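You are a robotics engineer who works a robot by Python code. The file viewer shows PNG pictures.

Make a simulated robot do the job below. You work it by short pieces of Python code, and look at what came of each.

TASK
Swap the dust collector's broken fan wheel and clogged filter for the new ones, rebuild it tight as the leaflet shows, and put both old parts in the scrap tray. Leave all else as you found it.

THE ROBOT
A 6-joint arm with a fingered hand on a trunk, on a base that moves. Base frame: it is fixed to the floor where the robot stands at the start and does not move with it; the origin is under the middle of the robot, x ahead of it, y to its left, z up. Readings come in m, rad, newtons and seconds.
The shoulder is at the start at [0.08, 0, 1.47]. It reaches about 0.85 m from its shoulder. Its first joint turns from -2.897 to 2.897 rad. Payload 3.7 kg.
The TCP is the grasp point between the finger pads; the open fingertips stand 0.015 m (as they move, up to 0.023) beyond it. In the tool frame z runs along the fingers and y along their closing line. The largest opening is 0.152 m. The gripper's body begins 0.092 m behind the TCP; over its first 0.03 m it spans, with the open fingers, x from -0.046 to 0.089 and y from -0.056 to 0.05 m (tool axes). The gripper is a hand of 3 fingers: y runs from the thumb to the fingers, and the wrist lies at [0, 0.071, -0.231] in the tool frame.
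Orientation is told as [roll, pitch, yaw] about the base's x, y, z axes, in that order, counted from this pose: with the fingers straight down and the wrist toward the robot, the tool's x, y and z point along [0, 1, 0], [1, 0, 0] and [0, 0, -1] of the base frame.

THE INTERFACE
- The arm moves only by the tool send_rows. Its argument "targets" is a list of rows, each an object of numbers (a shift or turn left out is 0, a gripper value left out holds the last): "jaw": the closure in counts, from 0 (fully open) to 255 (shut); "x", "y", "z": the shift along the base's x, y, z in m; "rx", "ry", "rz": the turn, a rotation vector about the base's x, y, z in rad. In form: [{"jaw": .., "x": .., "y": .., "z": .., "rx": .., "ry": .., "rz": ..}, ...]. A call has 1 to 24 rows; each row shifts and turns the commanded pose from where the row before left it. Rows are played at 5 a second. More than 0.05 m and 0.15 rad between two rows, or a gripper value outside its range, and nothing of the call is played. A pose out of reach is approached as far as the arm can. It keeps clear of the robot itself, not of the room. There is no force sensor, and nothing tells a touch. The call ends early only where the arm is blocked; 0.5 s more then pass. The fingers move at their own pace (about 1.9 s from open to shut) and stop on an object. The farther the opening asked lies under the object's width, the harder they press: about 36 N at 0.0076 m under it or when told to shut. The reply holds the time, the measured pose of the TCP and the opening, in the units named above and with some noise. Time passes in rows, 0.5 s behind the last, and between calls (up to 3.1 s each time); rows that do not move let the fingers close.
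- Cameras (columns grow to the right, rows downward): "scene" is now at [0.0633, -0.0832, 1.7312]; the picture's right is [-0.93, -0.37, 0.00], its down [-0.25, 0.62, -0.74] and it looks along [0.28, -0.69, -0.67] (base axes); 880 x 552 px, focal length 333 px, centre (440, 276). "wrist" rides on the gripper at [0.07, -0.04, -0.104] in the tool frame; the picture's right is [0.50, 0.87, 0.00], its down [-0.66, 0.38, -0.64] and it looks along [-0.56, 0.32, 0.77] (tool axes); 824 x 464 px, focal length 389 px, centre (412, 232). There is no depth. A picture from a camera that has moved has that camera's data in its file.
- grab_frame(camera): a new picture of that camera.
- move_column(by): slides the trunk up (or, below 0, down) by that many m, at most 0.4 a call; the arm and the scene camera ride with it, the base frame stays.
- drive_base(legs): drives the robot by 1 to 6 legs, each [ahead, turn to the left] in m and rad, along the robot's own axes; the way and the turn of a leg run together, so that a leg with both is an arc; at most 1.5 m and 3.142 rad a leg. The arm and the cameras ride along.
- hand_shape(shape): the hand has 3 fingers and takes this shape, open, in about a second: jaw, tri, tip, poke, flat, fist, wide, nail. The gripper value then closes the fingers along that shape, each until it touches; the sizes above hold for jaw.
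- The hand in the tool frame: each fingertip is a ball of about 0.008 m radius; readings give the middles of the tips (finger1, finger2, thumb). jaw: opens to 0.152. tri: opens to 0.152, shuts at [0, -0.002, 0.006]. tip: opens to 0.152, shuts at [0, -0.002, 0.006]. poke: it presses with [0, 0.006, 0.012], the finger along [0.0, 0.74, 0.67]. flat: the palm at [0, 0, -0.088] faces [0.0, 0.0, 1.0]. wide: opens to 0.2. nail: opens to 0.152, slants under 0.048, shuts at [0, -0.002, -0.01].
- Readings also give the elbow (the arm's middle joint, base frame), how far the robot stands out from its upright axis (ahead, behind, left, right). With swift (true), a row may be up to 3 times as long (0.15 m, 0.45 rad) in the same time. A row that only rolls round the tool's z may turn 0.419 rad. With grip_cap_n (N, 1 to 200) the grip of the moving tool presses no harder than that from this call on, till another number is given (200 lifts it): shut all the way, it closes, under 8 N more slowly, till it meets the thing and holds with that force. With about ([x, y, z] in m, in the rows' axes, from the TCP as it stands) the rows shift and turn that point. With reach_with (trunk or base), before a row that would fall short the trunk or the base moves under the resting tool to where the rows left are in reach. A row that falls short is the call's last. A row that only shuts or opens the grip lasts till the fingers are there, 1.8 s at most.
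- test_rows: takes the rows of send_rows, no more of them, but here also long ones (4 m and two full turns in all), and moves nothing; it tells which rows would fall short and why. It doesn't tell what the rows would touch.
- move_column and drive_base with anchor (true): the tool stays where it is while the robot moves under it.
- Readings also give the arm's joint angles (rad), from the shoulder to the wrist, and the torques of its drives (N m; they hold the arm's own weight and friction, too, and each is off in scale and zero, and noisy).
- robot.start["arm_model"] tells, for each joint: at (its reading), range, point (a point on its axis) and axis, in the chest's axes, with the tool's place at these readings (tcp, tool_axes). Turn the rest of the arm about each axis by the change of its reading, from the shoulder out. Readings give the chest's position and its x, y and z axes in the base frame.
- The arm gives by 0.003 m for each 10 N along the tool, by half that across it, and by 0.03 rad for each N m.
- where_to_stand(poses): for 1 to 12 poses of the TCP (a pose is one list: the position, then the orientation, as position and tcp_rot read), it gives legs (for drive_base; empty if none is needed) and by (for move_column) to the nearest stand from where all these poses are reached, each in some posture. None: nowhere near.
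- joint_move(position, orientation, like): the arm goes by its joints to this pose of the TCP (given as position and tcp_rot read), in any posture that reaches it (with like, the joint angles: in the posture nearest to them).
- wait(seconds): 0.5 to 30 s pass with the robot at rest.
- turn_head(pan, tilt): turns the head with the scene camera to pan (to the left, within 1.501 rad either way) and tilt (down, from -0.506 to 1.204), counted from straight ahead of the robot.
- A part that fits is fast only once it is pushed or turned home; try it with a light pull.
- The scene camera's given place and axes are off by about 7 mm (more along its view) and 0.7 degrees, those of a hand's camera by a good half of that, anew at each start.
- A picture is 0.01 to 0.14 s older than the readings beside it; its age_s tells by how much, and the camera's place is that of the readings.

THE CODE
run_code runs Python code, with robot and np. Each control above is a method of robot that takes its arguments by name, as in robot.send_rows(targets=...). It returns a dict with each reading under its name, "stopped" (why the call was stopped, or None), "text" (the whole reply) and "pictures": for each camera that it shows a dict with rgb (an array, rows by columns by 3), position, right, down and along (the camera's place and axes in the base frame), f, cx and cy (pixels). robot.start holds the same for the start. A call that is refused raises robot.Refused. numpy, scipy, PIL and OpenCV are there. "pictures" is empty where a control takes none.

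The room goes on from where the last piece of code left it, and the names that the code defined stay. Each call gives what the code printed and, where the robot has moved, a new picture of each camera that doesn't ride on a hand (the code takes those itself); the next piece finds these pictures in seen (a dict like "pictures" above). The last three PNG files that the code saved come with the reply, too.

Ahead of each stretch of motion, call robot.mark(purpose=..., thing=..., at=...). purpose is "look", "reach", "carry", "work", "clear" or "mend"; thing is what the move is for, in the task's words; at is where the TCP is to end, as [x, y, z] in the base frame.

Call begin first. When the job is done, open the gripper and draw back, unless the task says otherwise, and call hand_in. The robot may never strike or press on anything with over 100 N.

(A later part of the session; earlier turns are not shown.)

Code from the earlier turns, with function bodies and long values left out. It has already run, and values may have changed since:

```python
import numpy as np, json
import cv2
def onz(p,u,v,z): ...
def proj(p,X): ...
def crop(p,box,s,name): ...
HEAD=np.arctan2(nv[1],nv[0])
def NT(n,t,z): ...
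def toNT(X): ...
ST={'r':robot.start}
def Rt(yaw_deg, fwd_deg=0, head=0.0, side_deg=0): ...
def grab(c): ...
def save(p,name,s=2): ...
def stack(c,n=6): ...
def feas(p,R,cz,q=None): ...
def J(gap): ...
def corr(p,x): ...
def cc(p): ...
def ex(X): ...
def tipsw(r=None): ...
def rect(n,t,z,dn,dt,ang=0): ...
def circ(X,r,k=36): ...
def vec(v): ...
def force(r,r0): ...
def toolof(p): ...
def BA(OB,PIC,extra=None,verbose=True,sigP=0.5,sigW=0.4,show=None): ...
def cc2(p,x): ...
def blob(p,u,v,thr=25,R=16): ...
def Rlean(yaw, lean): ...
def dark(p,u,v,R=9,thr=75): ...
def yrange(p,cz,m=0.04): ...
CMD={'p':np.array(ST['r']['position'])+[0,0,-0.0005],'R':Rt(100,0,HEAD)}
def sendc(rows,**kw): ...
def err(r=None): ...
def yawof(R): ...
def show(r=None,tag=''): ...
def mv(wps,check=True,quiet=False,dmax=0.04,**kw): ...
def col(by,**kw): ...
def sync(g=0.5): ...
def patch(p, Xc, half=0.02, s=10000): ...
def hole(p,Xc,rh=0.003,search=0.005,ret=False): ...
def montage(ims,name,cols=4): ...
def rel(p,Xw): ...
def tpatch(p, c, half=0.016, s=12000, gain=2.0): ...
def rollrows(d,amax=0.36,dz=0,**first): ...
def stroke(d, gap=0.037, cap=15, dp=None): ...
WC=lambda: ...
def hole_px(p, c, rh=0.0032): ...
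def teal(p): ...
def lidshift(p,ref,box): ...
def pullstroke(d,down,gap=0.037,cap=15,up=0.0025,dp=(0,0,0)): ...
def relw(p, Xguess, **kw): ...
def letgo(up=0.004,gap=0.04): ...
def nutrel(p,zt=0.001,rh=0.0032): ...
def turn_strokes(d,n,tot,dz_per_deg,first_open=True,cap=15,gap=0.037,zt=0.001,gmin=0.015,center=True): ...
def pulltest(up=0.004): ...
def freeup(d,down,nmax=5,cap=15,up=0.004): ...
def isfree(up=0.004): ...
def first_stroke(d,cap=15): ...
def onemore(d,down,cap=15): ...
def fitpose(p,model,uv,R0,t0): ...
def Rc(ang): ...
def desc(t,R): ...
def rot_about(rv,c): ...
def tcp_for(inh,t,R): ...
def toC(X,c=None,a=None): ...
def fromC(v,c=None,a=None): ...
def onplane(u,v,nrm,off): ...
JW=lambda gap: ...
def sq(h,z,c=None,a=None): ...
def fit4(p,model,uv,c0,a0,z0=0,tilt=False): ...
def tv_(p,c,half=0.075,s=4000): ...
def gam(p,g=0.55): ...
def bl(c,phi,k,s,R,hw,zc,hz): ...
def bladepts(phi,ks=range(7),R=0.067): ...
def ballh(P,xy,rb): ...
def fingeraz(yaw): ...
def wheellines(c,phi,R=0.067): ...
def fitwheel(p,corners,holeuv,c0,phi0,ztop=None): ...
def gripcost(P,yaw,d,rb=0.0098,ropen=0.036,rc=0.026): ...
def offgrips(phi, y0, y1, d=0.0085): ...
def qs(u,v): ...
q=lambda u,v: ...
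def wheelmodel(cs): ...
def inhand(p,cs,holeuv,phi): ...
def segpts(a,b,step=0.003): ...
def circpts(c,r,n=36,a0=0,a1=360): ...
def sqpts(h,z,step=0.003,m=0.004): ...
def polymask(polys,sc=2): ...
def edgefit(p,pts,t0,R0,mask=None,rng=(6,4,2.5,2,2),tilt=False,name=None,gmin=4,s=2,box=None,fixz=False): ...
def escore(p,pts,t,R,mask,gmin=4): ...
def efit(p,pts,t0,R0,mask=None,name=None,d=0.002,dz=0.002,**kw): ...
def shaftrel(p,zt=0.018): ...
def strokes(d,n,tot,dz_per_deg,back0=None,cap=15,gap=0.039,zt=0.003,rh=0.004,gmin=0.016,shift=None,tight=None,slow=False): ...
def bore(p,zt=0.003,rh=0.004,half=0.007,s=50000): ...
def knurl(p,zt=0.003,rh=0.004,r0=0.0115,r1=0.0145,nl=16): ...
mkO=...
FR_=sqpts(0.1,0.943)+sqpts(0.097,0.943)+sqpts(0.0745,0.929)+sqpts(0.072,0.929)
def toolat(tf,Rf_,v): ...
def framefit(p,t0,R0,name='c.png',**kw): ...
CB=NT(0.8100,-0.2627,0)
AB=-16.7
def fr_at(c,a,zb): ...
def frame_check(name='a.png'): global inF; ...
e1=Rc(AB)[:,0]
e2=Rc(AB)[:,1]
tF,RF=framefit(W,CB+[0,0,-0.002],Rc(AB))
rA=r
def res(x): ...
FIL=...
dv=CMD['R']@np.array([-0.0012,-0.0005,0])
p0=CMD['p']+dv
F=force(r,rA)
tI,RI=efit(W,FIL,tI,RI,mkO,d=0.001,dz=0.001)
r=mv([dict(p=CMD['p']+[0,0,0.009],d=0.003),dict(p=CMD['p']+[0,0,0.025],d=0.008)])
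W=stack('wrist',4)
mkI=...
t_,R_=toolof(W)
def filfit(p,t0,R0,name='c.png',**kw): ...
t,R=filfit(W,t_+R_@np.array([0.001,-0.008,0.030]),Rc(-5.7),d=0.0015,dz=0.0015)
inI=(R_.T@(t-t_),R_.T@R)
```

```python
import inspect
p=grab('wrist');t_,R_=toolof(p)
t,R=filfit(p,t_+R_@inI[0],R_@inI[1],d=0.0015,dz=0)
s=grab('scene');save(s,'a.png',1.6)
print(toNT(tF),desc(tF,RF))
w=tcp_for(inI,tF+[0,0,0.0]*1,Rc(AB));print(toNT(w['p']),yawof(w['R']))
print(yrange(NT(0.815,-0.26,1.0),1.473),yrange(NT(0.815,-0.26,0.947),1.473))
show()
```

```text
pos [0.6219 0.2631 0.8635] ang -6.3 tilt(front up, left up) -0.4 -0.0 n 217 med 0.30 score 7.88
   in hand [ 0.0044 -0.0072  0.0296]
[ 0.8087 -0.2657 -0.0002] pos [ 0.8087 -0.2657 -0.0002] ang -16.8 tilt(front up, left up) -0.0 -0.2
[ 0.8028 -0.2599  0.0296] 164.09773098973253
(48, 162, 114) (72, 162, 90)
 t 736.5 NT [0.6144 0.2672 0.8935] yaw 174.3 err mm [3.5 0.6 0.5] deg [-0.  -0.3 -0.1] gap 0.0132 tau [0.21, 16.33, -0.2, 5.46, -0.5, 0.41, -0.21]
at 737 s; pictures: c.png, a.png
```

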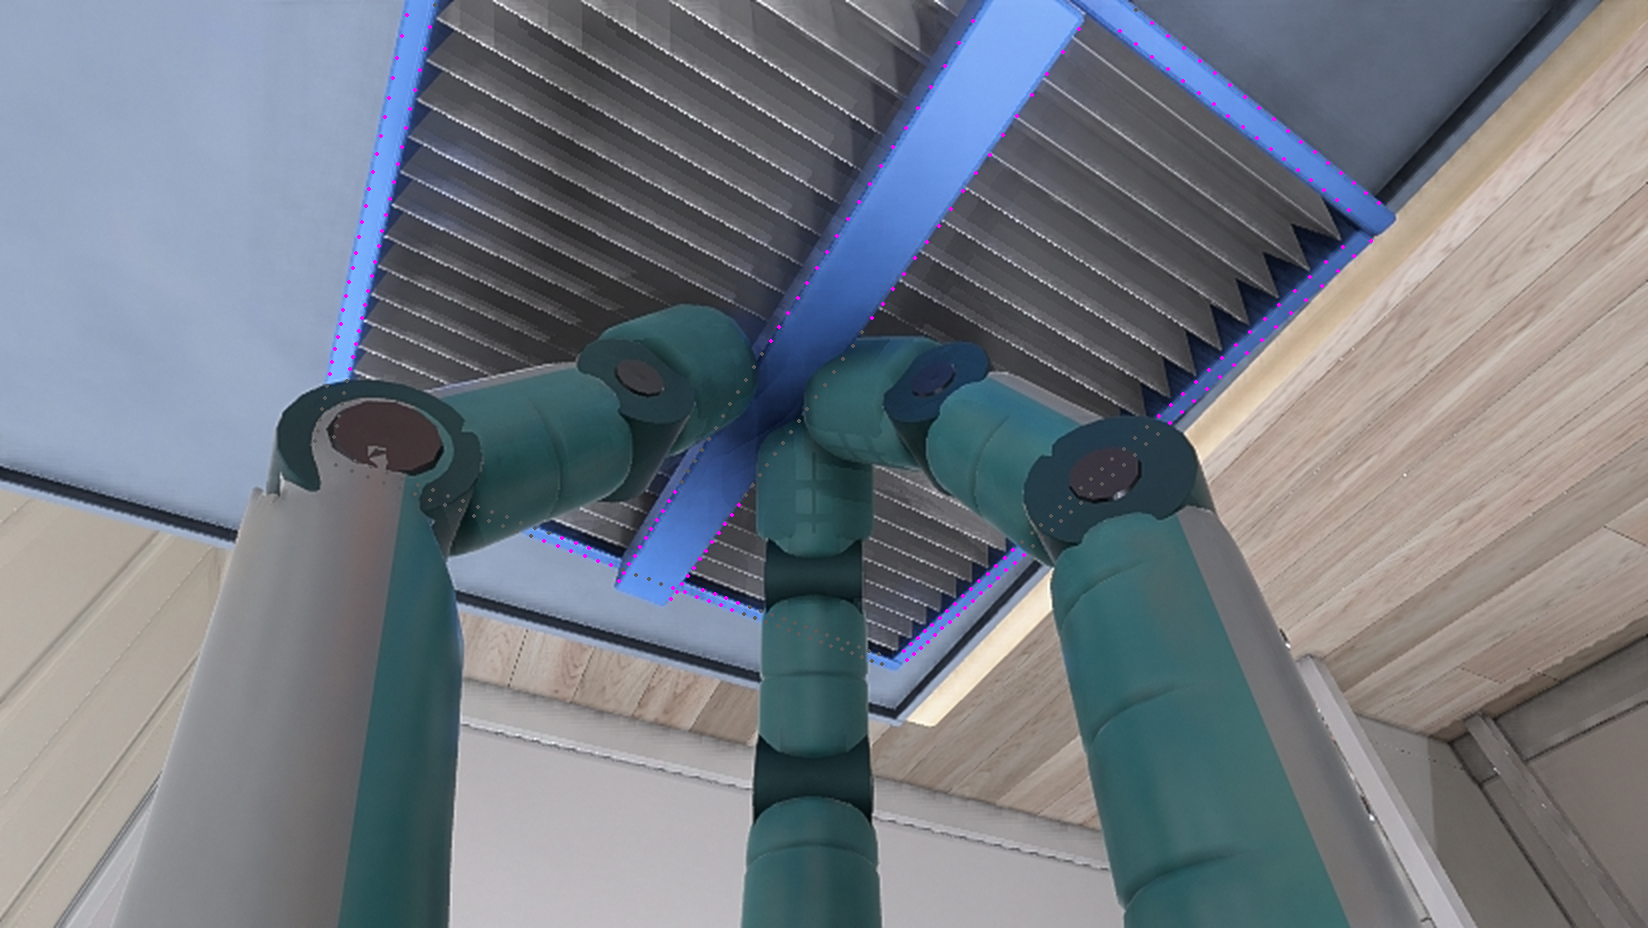

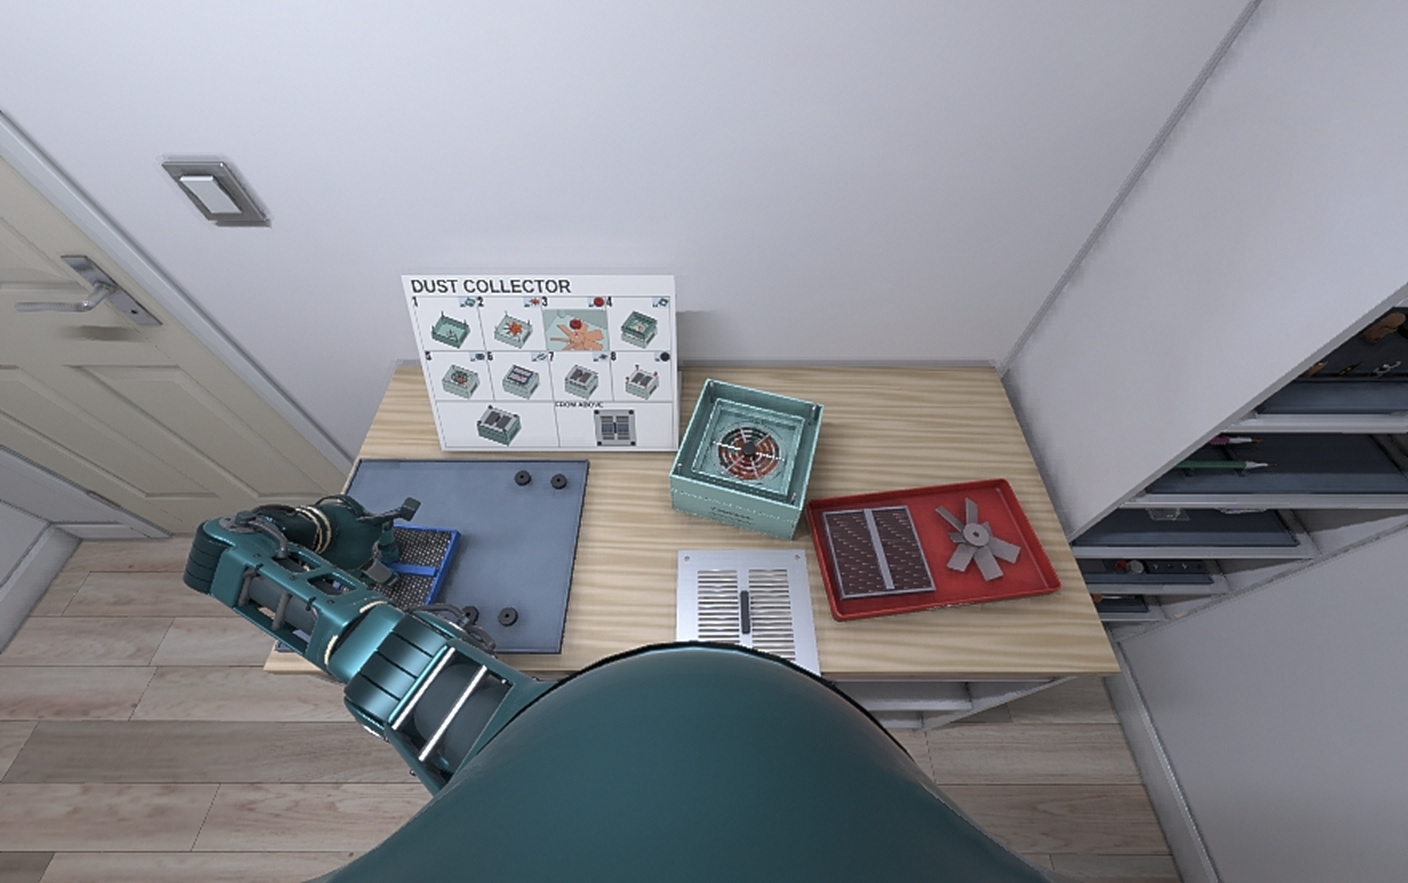

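```python
inI=(np.array([0.0043,-0.0072,0.0297]),inI[1])
SOC=tF+RF@np.array([0,0,0.93]);print(toNT(SOC))
w=tcp_for(inI,np.r_[SOC[:2],0.975],Rc(AB));w['R']=Rt(yawof(w['R']),0,HEAD)
w2=dict(p=w['p']-[0,0,0.033]-NT(0.003,0,0),R=w['R'])
print(toNT(w['p']),yawof(w['R']),feas(w['p'],w['R'],1.473)[0],feas(w2['p'],w2['R'],1.473)[0],feas(w2['p']-[0,0,0.025],w2['R'],1.473)[0])
robot.mark(purpose='carry',thing='new filter',at=list(map(float,w2['p']-[0,0,0.025])))
col(0.097)
mid=NT(0.66,0.12,1.008)
mv([dict(p=mid,R=Rt(171,0,HEAD)),dict(p=w['p']-NT(0.003,0,0),R=w['R'])],dmax=0.04)
p=grab('wrist');t_,R_=toolof(p)
t,R=filfit(p,t_+R_@inI[0],R_@inI[1],d=0.001,dz=0)
save(p,'a.png')
```

```text
[ 0.8091 -0.2628  0.9298]
[ 0.8033 -0.2568  1.0047] 164.09773098973253 0.03 0.04 0.05
col t 738.2 NT [0.6147 0.268  0.9885] yaw 174.3 err mm [ 3.8  1.5 -1.5] deg [-0.  -0.3 -0.1] gap 0.0132 tau [0.23, 15.77, -0.24, 6.15, -0.51, 0.33, -0.23]
chest 1.469
 t 742.3 NT [ 0.8051 -0.2529  1.0033] yaw 164.0 err mm [ 4.9  3.9 -1.4] deg [-0.3 -0.3 -0.1] gap 0.0131 tau [-0.11, 13.14, -0.2, 6.55, -0.1, 0.73, -0.17]
pos [ 0.8112 -0.2592  0.9733] ang -16.8 tilt(front up, left up) 0.1 -0.2 n 219 med 0.46 score 9.28
   in hand [ 0.0035 -0.007   0.0298]
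at 742 s; pictures: scene, c.png, a.png
```

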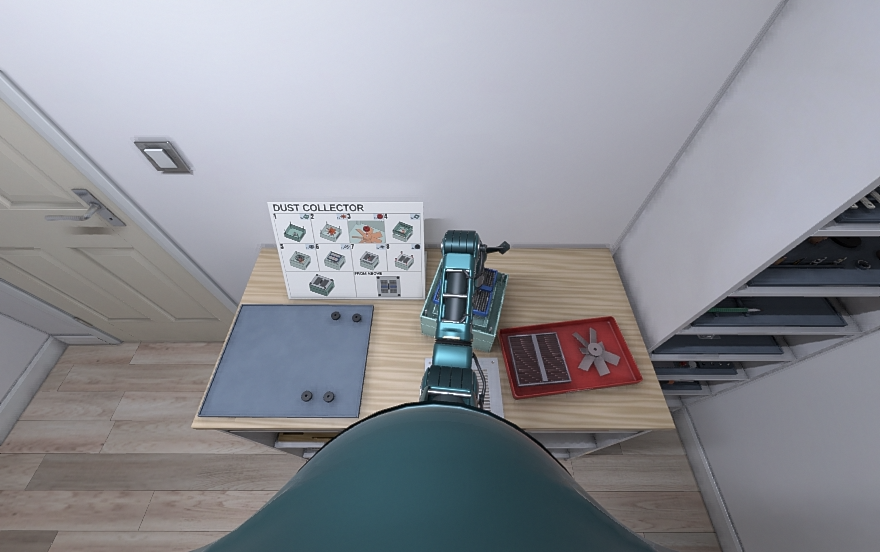

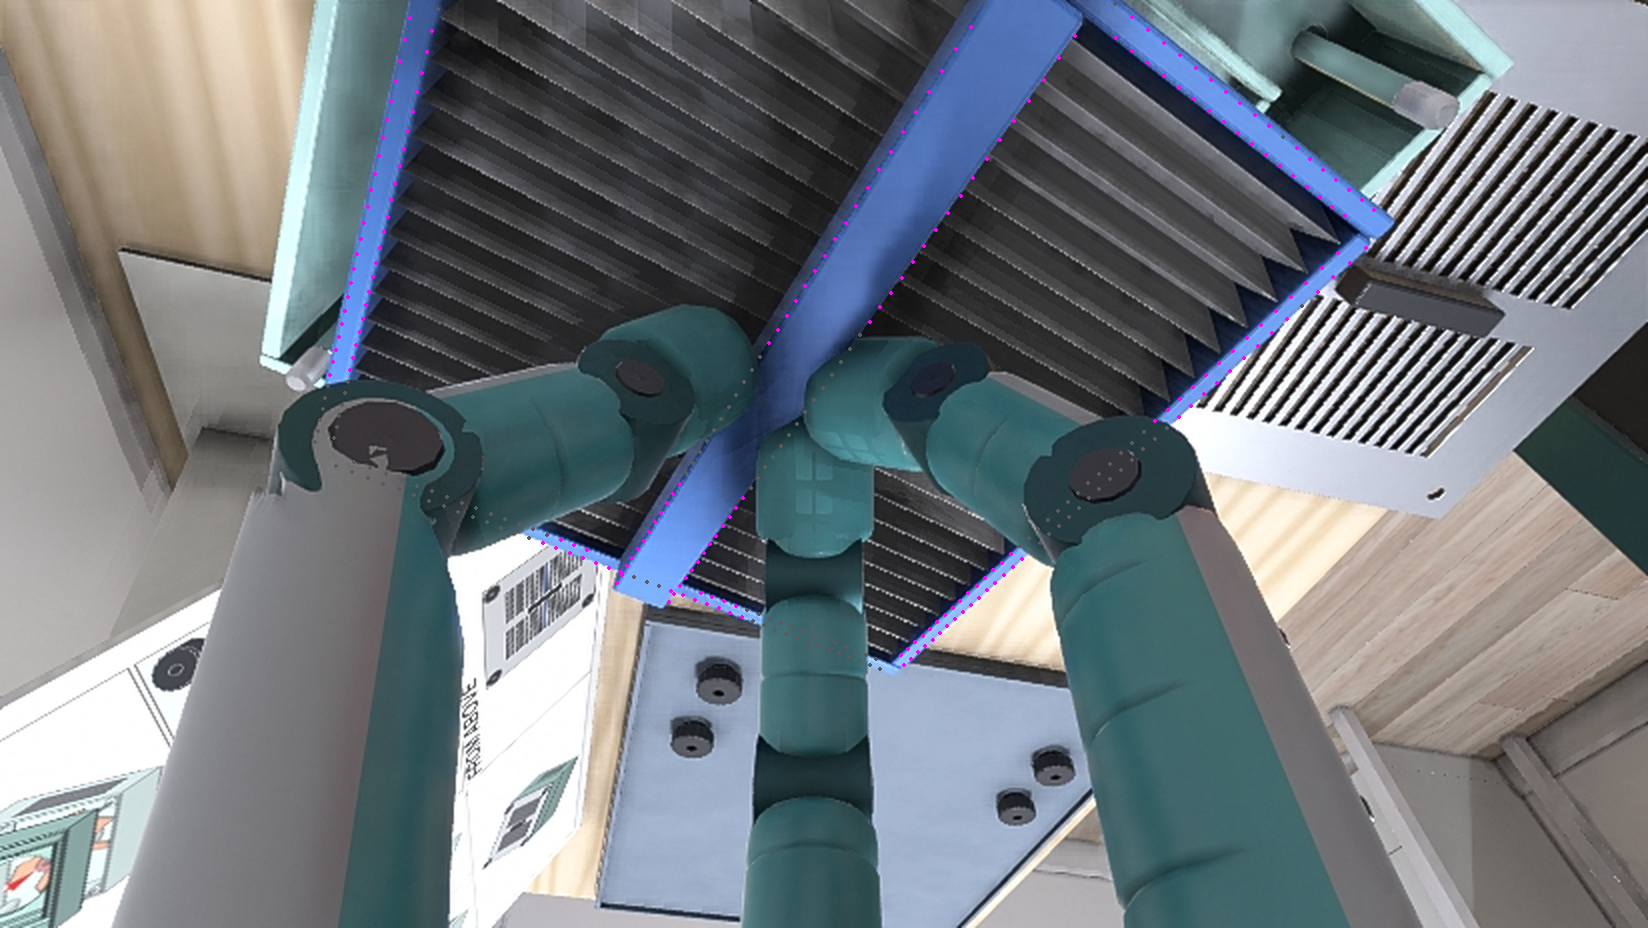

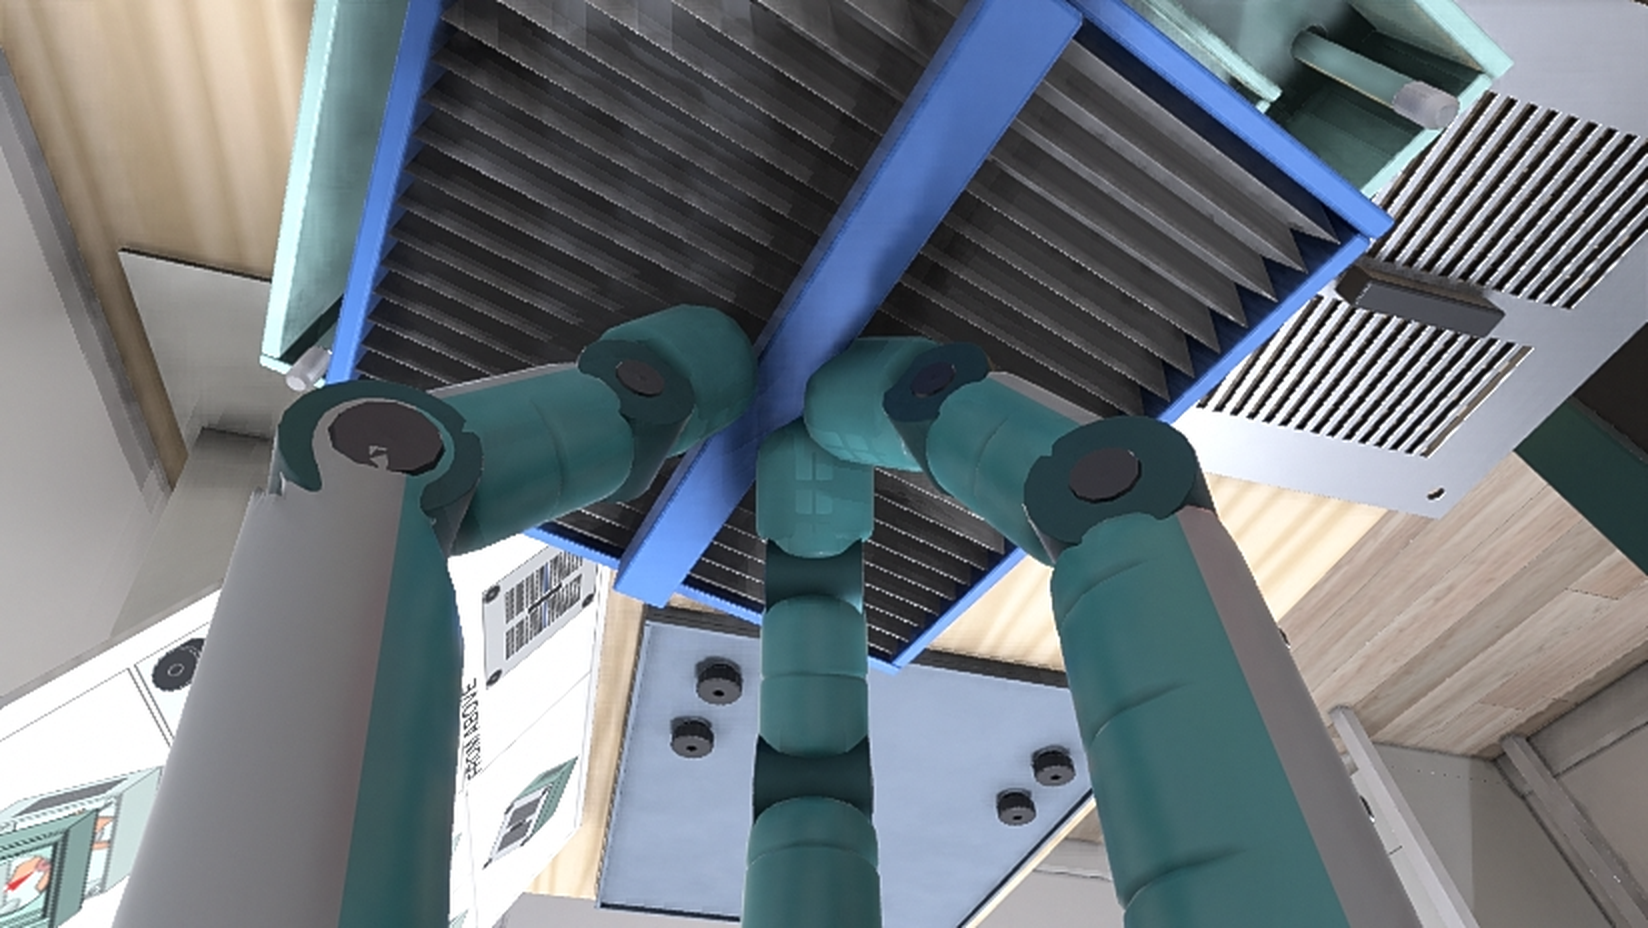

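```python
mv([dict(p=CMD['p']+NT(-0.002,-0.0035,-0.038),d=0.014)])
p=grab('wrist');t_,R_=toolof(p)
t,R=filfit(p,t_+R_@inI[0],R_@inI[1],d=0.001,dz=0)
mkFil=mkI.copy()
q=cc(p);cor=np.array([[a*0.073,b*0.073,z] for z in (0,0.016) for a in(-1,1) for b in(-1,1)])@R.T+t
cv2.fillConvexPoly(mkFil,cv2.convexHull(np.round(proj(q,cor)).astype(np.int32)),1)
c=tF+RF@np.array([0,0,0.93]);pts=[(a-[0,0,0.93],d) for a,d in FR_]
tt,RR=efit(p,pts,c,RF,mkFil,name='b.png',d=0.002,dz=0.002)
print('filter rel socket',(RR.T@(t-tt)*1000).round(1))
save(p,'a.png')
```

```text
t 743.4 NT [ 0.8011 -0.2579  0.9665] yaw 164.0 err mm [ 2.8  2.4 -0.2] deg [-0.3 -0.3 -0.1] gap 0.0131 tau [-0.12, 12.3, -0.42, 6.48, -0.13, 0.94, -0.16]
pos [ 0.8067 -0.263   0.9364] ang -16.8 tilt(front up, left up) 0.1 -0.0 n 221 med 0.49 score 9.90
   in hand [ 0.0034 -0.007   0.0298]
pos [ 0.8095 -0.2623  0.9277] ang -16.8 tilt(front up, left up) -0.0 -0.2 n 216 med 0.49 score 9.51
filter rel socket [-2.5 -1.6  8.7]
at 743 s; pictures: scene, c.png, b.png, a.png
```

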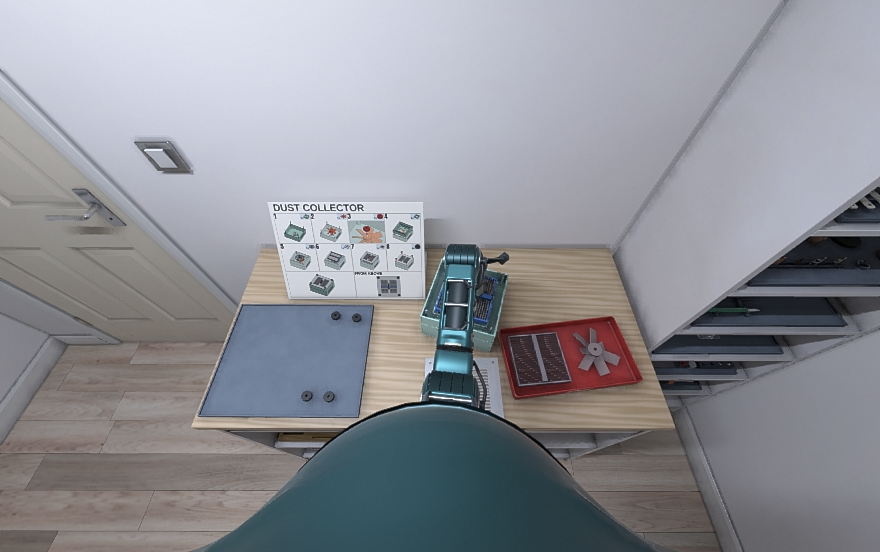

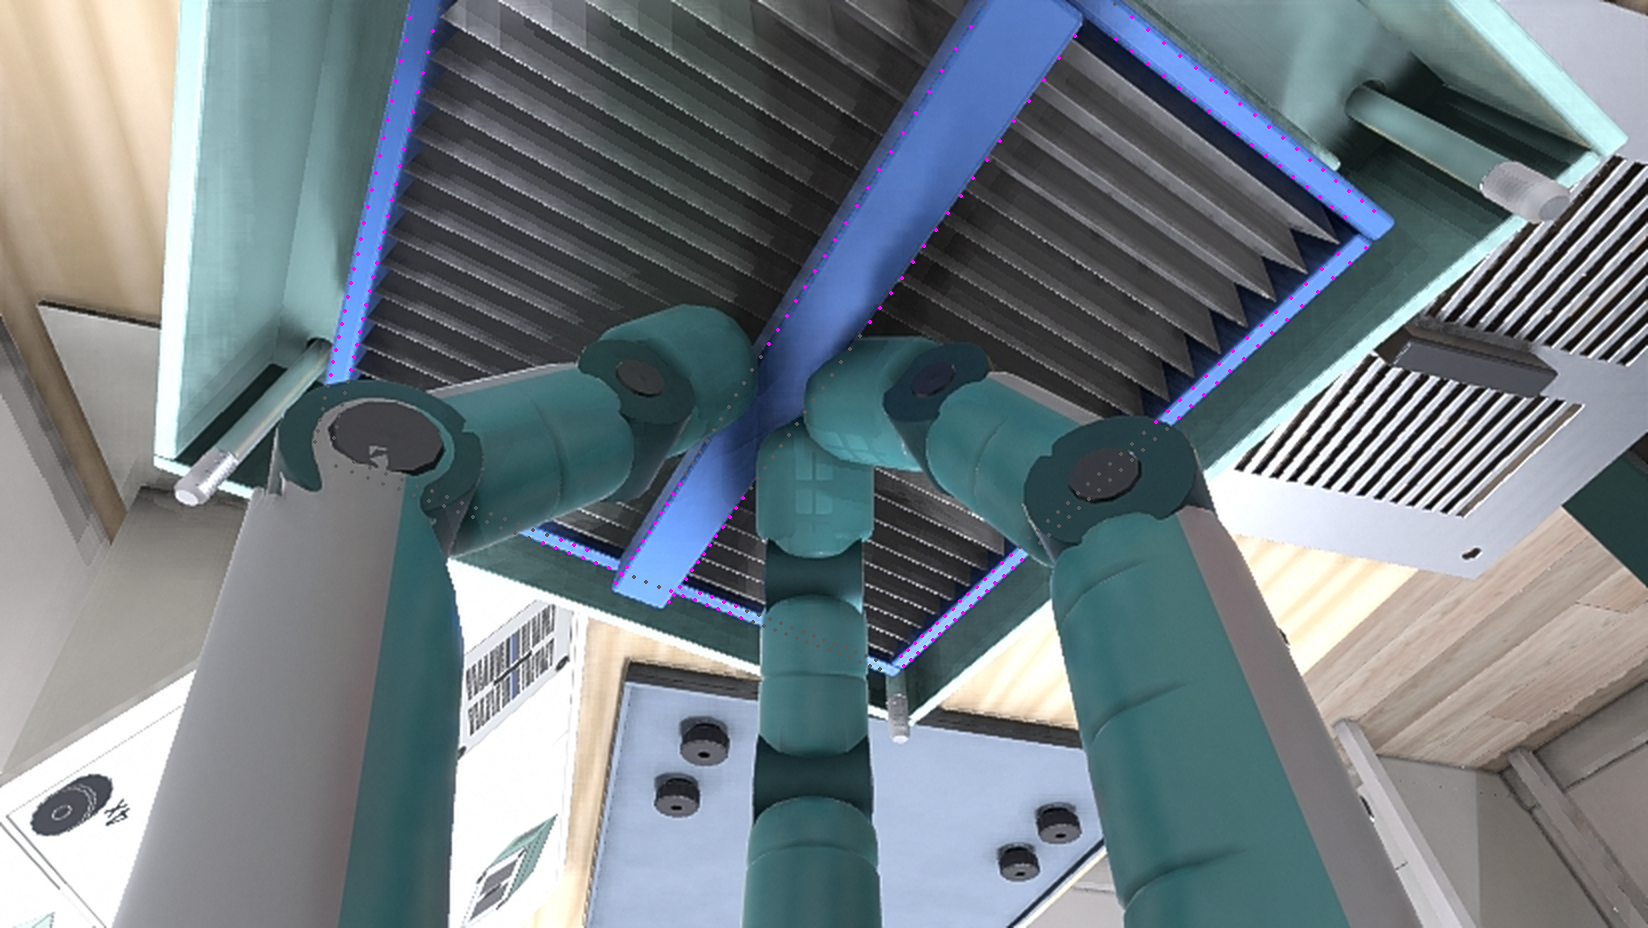

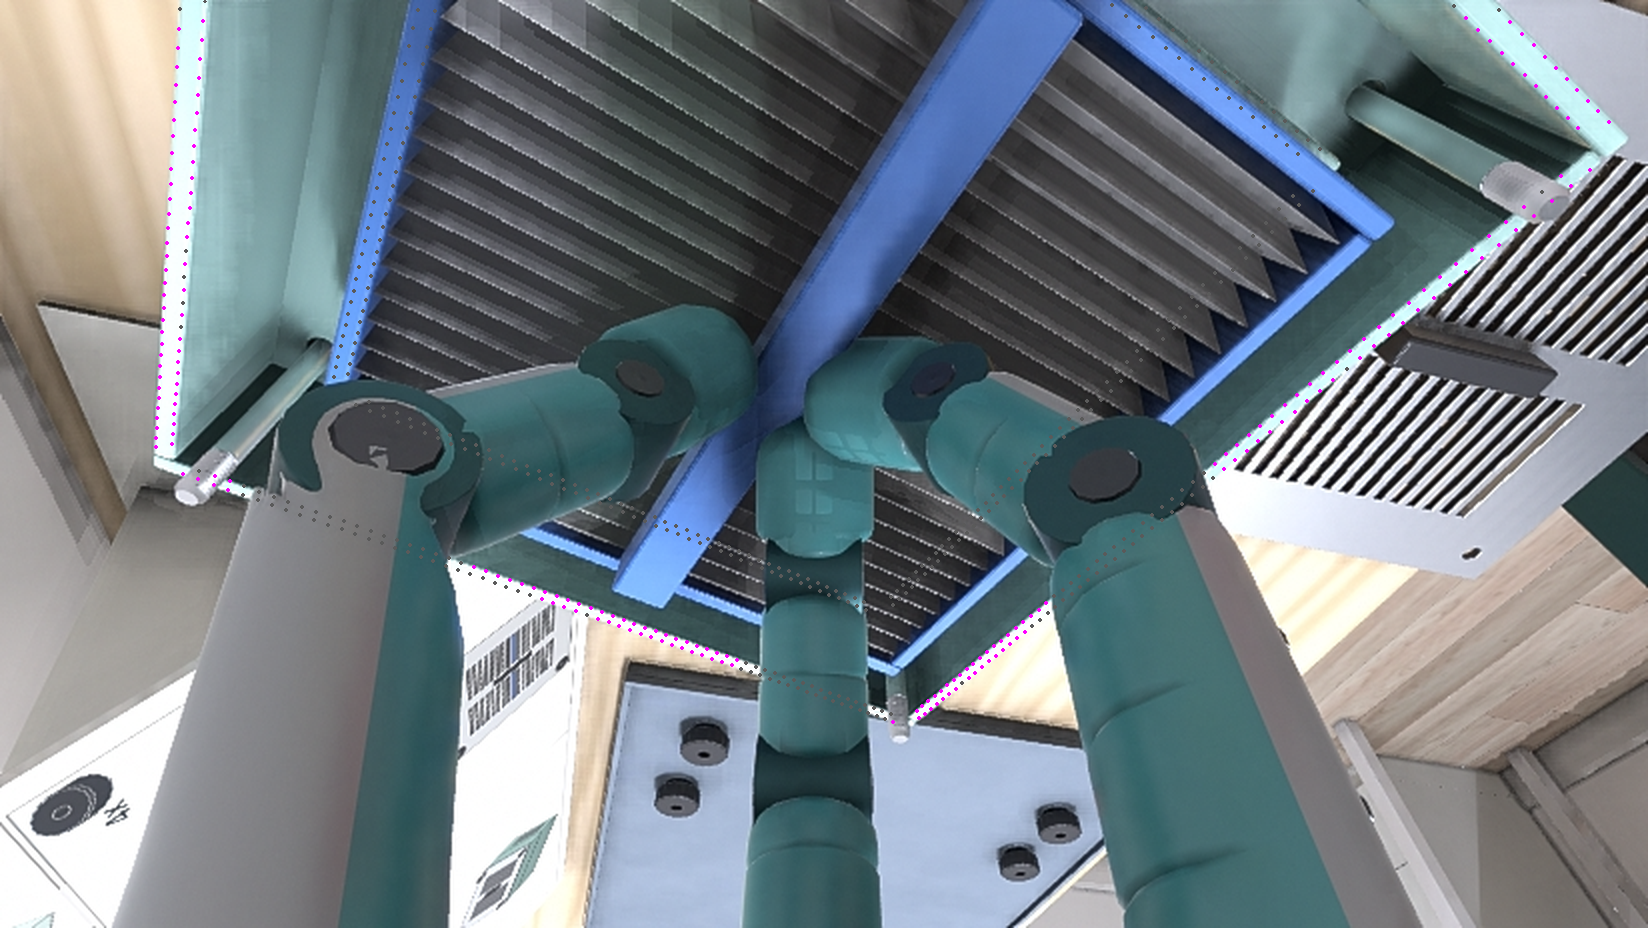

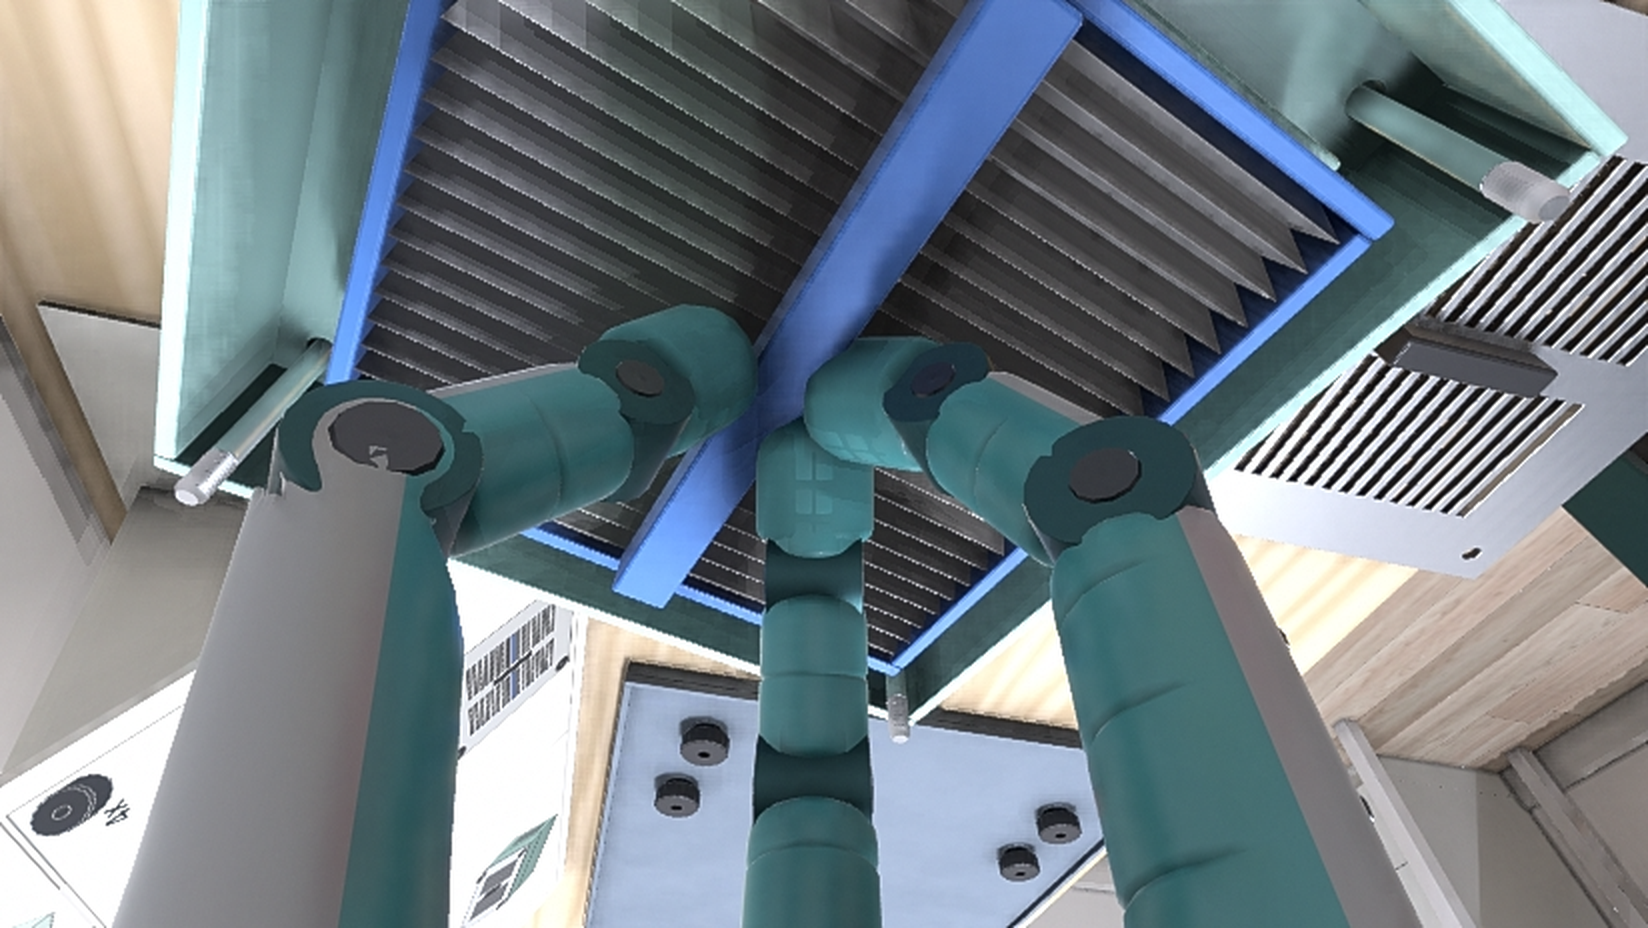

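```python
q=cc(p)
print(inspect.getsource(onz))
for nm,uv in dict(FRc=(1393,221),FLc=(895,675),rear1=(410,0),rear2=(327,382),right=(1118,0),front=(1165,427),left=(522,533),left2=(760,626)).items():
    X=onz(q,np.array(uv)/2,t[2]+0.014);print(nm,(RR.T@(X-tt)*1000).round(1))
for nm,uv in dict(sFR=(1553,205),sBL=(188,496),sFL=(900,737)).items():
    X=onz(q,np.array(uv)/2,tt[2]+0.026);print(nm,(RR.T@(X-tt)*1000).round(1))
crop(p,(540,0,824,160),5,'a.png');crop(p,(60,0,260,280),4,'b.png')
```

```text
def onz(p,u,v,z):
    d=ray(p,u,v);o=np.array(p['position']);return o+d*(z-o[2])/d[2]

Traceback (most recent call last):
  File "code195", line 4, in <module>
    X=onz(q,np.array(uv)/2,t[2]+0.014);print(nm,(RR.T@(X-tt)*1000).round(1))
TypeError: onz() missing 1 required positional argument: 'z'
at 743 s; pictures: none, as the robot has not moved
```

```python
for nm,uv in dict(FRc=(1393,221),FLc=(895,675),rear1=(410,0),rear2=(327,382),right=(1118,0),front=(1165,427),left=(522,533),left2=(760,626)).items():
    X=onz(q,*(np.array(uv)/2),t[2]+0.014);print(nm,(RR.T@(X-tt)*1000).round(1))
for nm,uv in dict(sFR=(1553,205),sBL=(188,496),sFL=(900,737)).items():
    X=onz(q,*(np.array(uv)/2),tt[2]+0.026);print(nm,(RR.T@(X-tt)*1000).round(1))
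crop(p,(540,0,824,160),5,'a.png');crop(p,(60,0,260,280),4,'b.png')
```

```text
FRc [-72.3 -72.4  22.5]
FLc [-73.   68.6  23. ]
rear1 [ 68.3 -23.6  22.6]
rear2 [67.9 47.8 22.8]
right [-13.1 -72.4  22.5]
front [-72.2 -24.6  22.7]
left [25.2 67.8 22.9]
left2 [-33.8  69.1  22.9]
sFR [-87.9 -86.3  25.8]
sBL [86.7 88.9 26.2]
sFL [-87.5  87.9  26.3]
at 743 s; pictures: a.png, b.png
```

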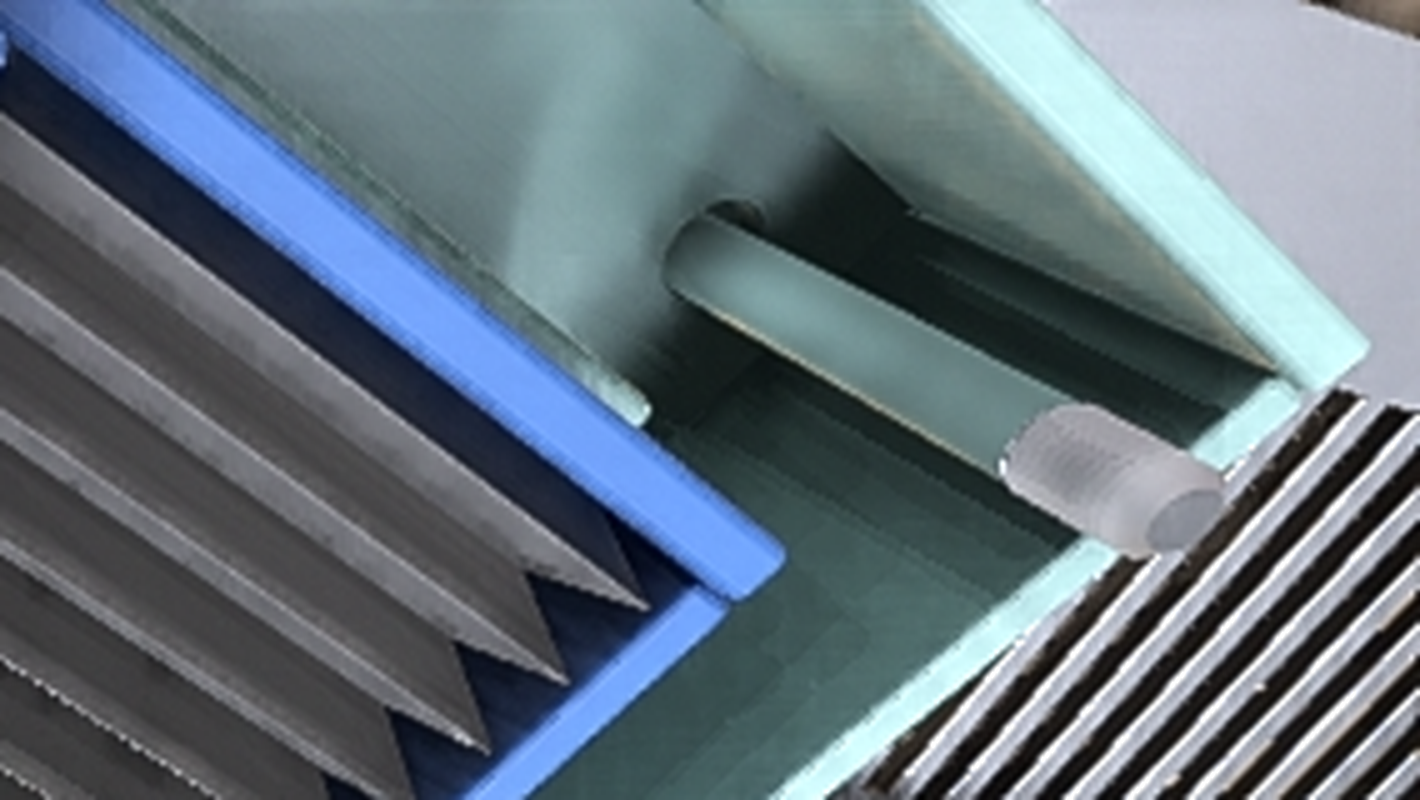

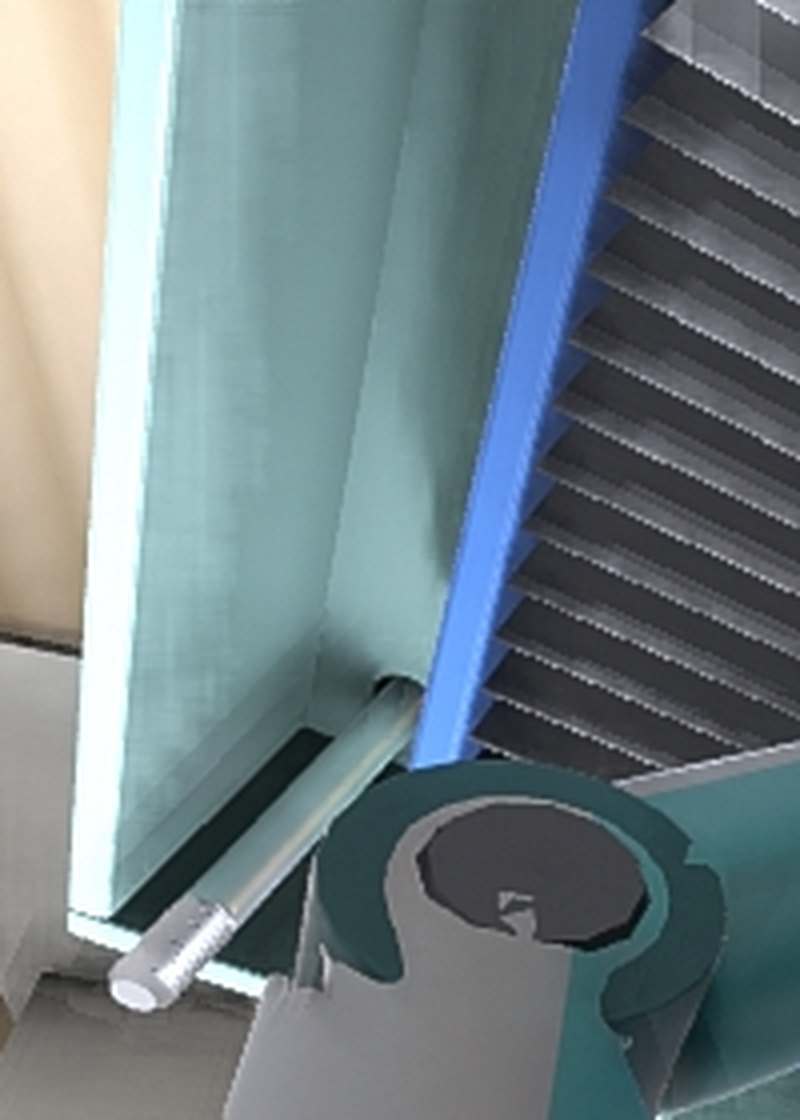

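```python
def relsock(p):
    t_,R_=toolof(p)
    t,R=efit(p,FIL,t_+R_@inI[0],R_@inI[1],mkI,name='c.png',tilt=True,d=0.001,dz=0)
    m=mkI.copy();q=cc(p);cor=np.array([[a*0.073,b*0.073,z] for z in (0,0.016) for a in(-1,1) for b in(-1,1)])@R.T+t
    cv2.fillConvexPoly(m,cv2.convexHull(np.round(proj(q,cor)).astype(np.int32)),1)
    pts=[(a-[0,0,0.93],d) for a,d in FR_]
    t2,R2=efit(p,pts,tt,RF,m,name='b.png',d=0.0015,dz=0.0015)
    d=R2.T@(t-t2);print('filter rel socket',(d*1000).round(1));return d
sendc([vec(0.0022*e1+0.0018*e2+[0,0,-0.0025]),vec([0,0,-0.002])]);show();rA=ST['r']
p=grab('wrist');d=relsock(p)
```

```text
t 744.1 NT [ 0.8039 -0.2568  0.964 ] yaw 164.0 err mm [3.  2.4 1.8] deg [-0.3 -0.3 -0.1] gap 0.0131 tau [-0.13, 12.2, -0.34, 6.33, -0.18, 0.91, -0.13]
pos [ 0.8101 -0.2613  0.9326] ang -16.8 tilt(front up, left up) 0.3 0.1 n 221 med 0.48 score 9.88
pos [ 0.8095 -0.2612  0.9279] ang -16.8 tilt(front up, left up) -0.0 -0.2 n 235 med 0.47 score 9.43
filter rel socket [0.6 0.1 4.7]
at 744 s; pictures: scene, c.png, b.png
```

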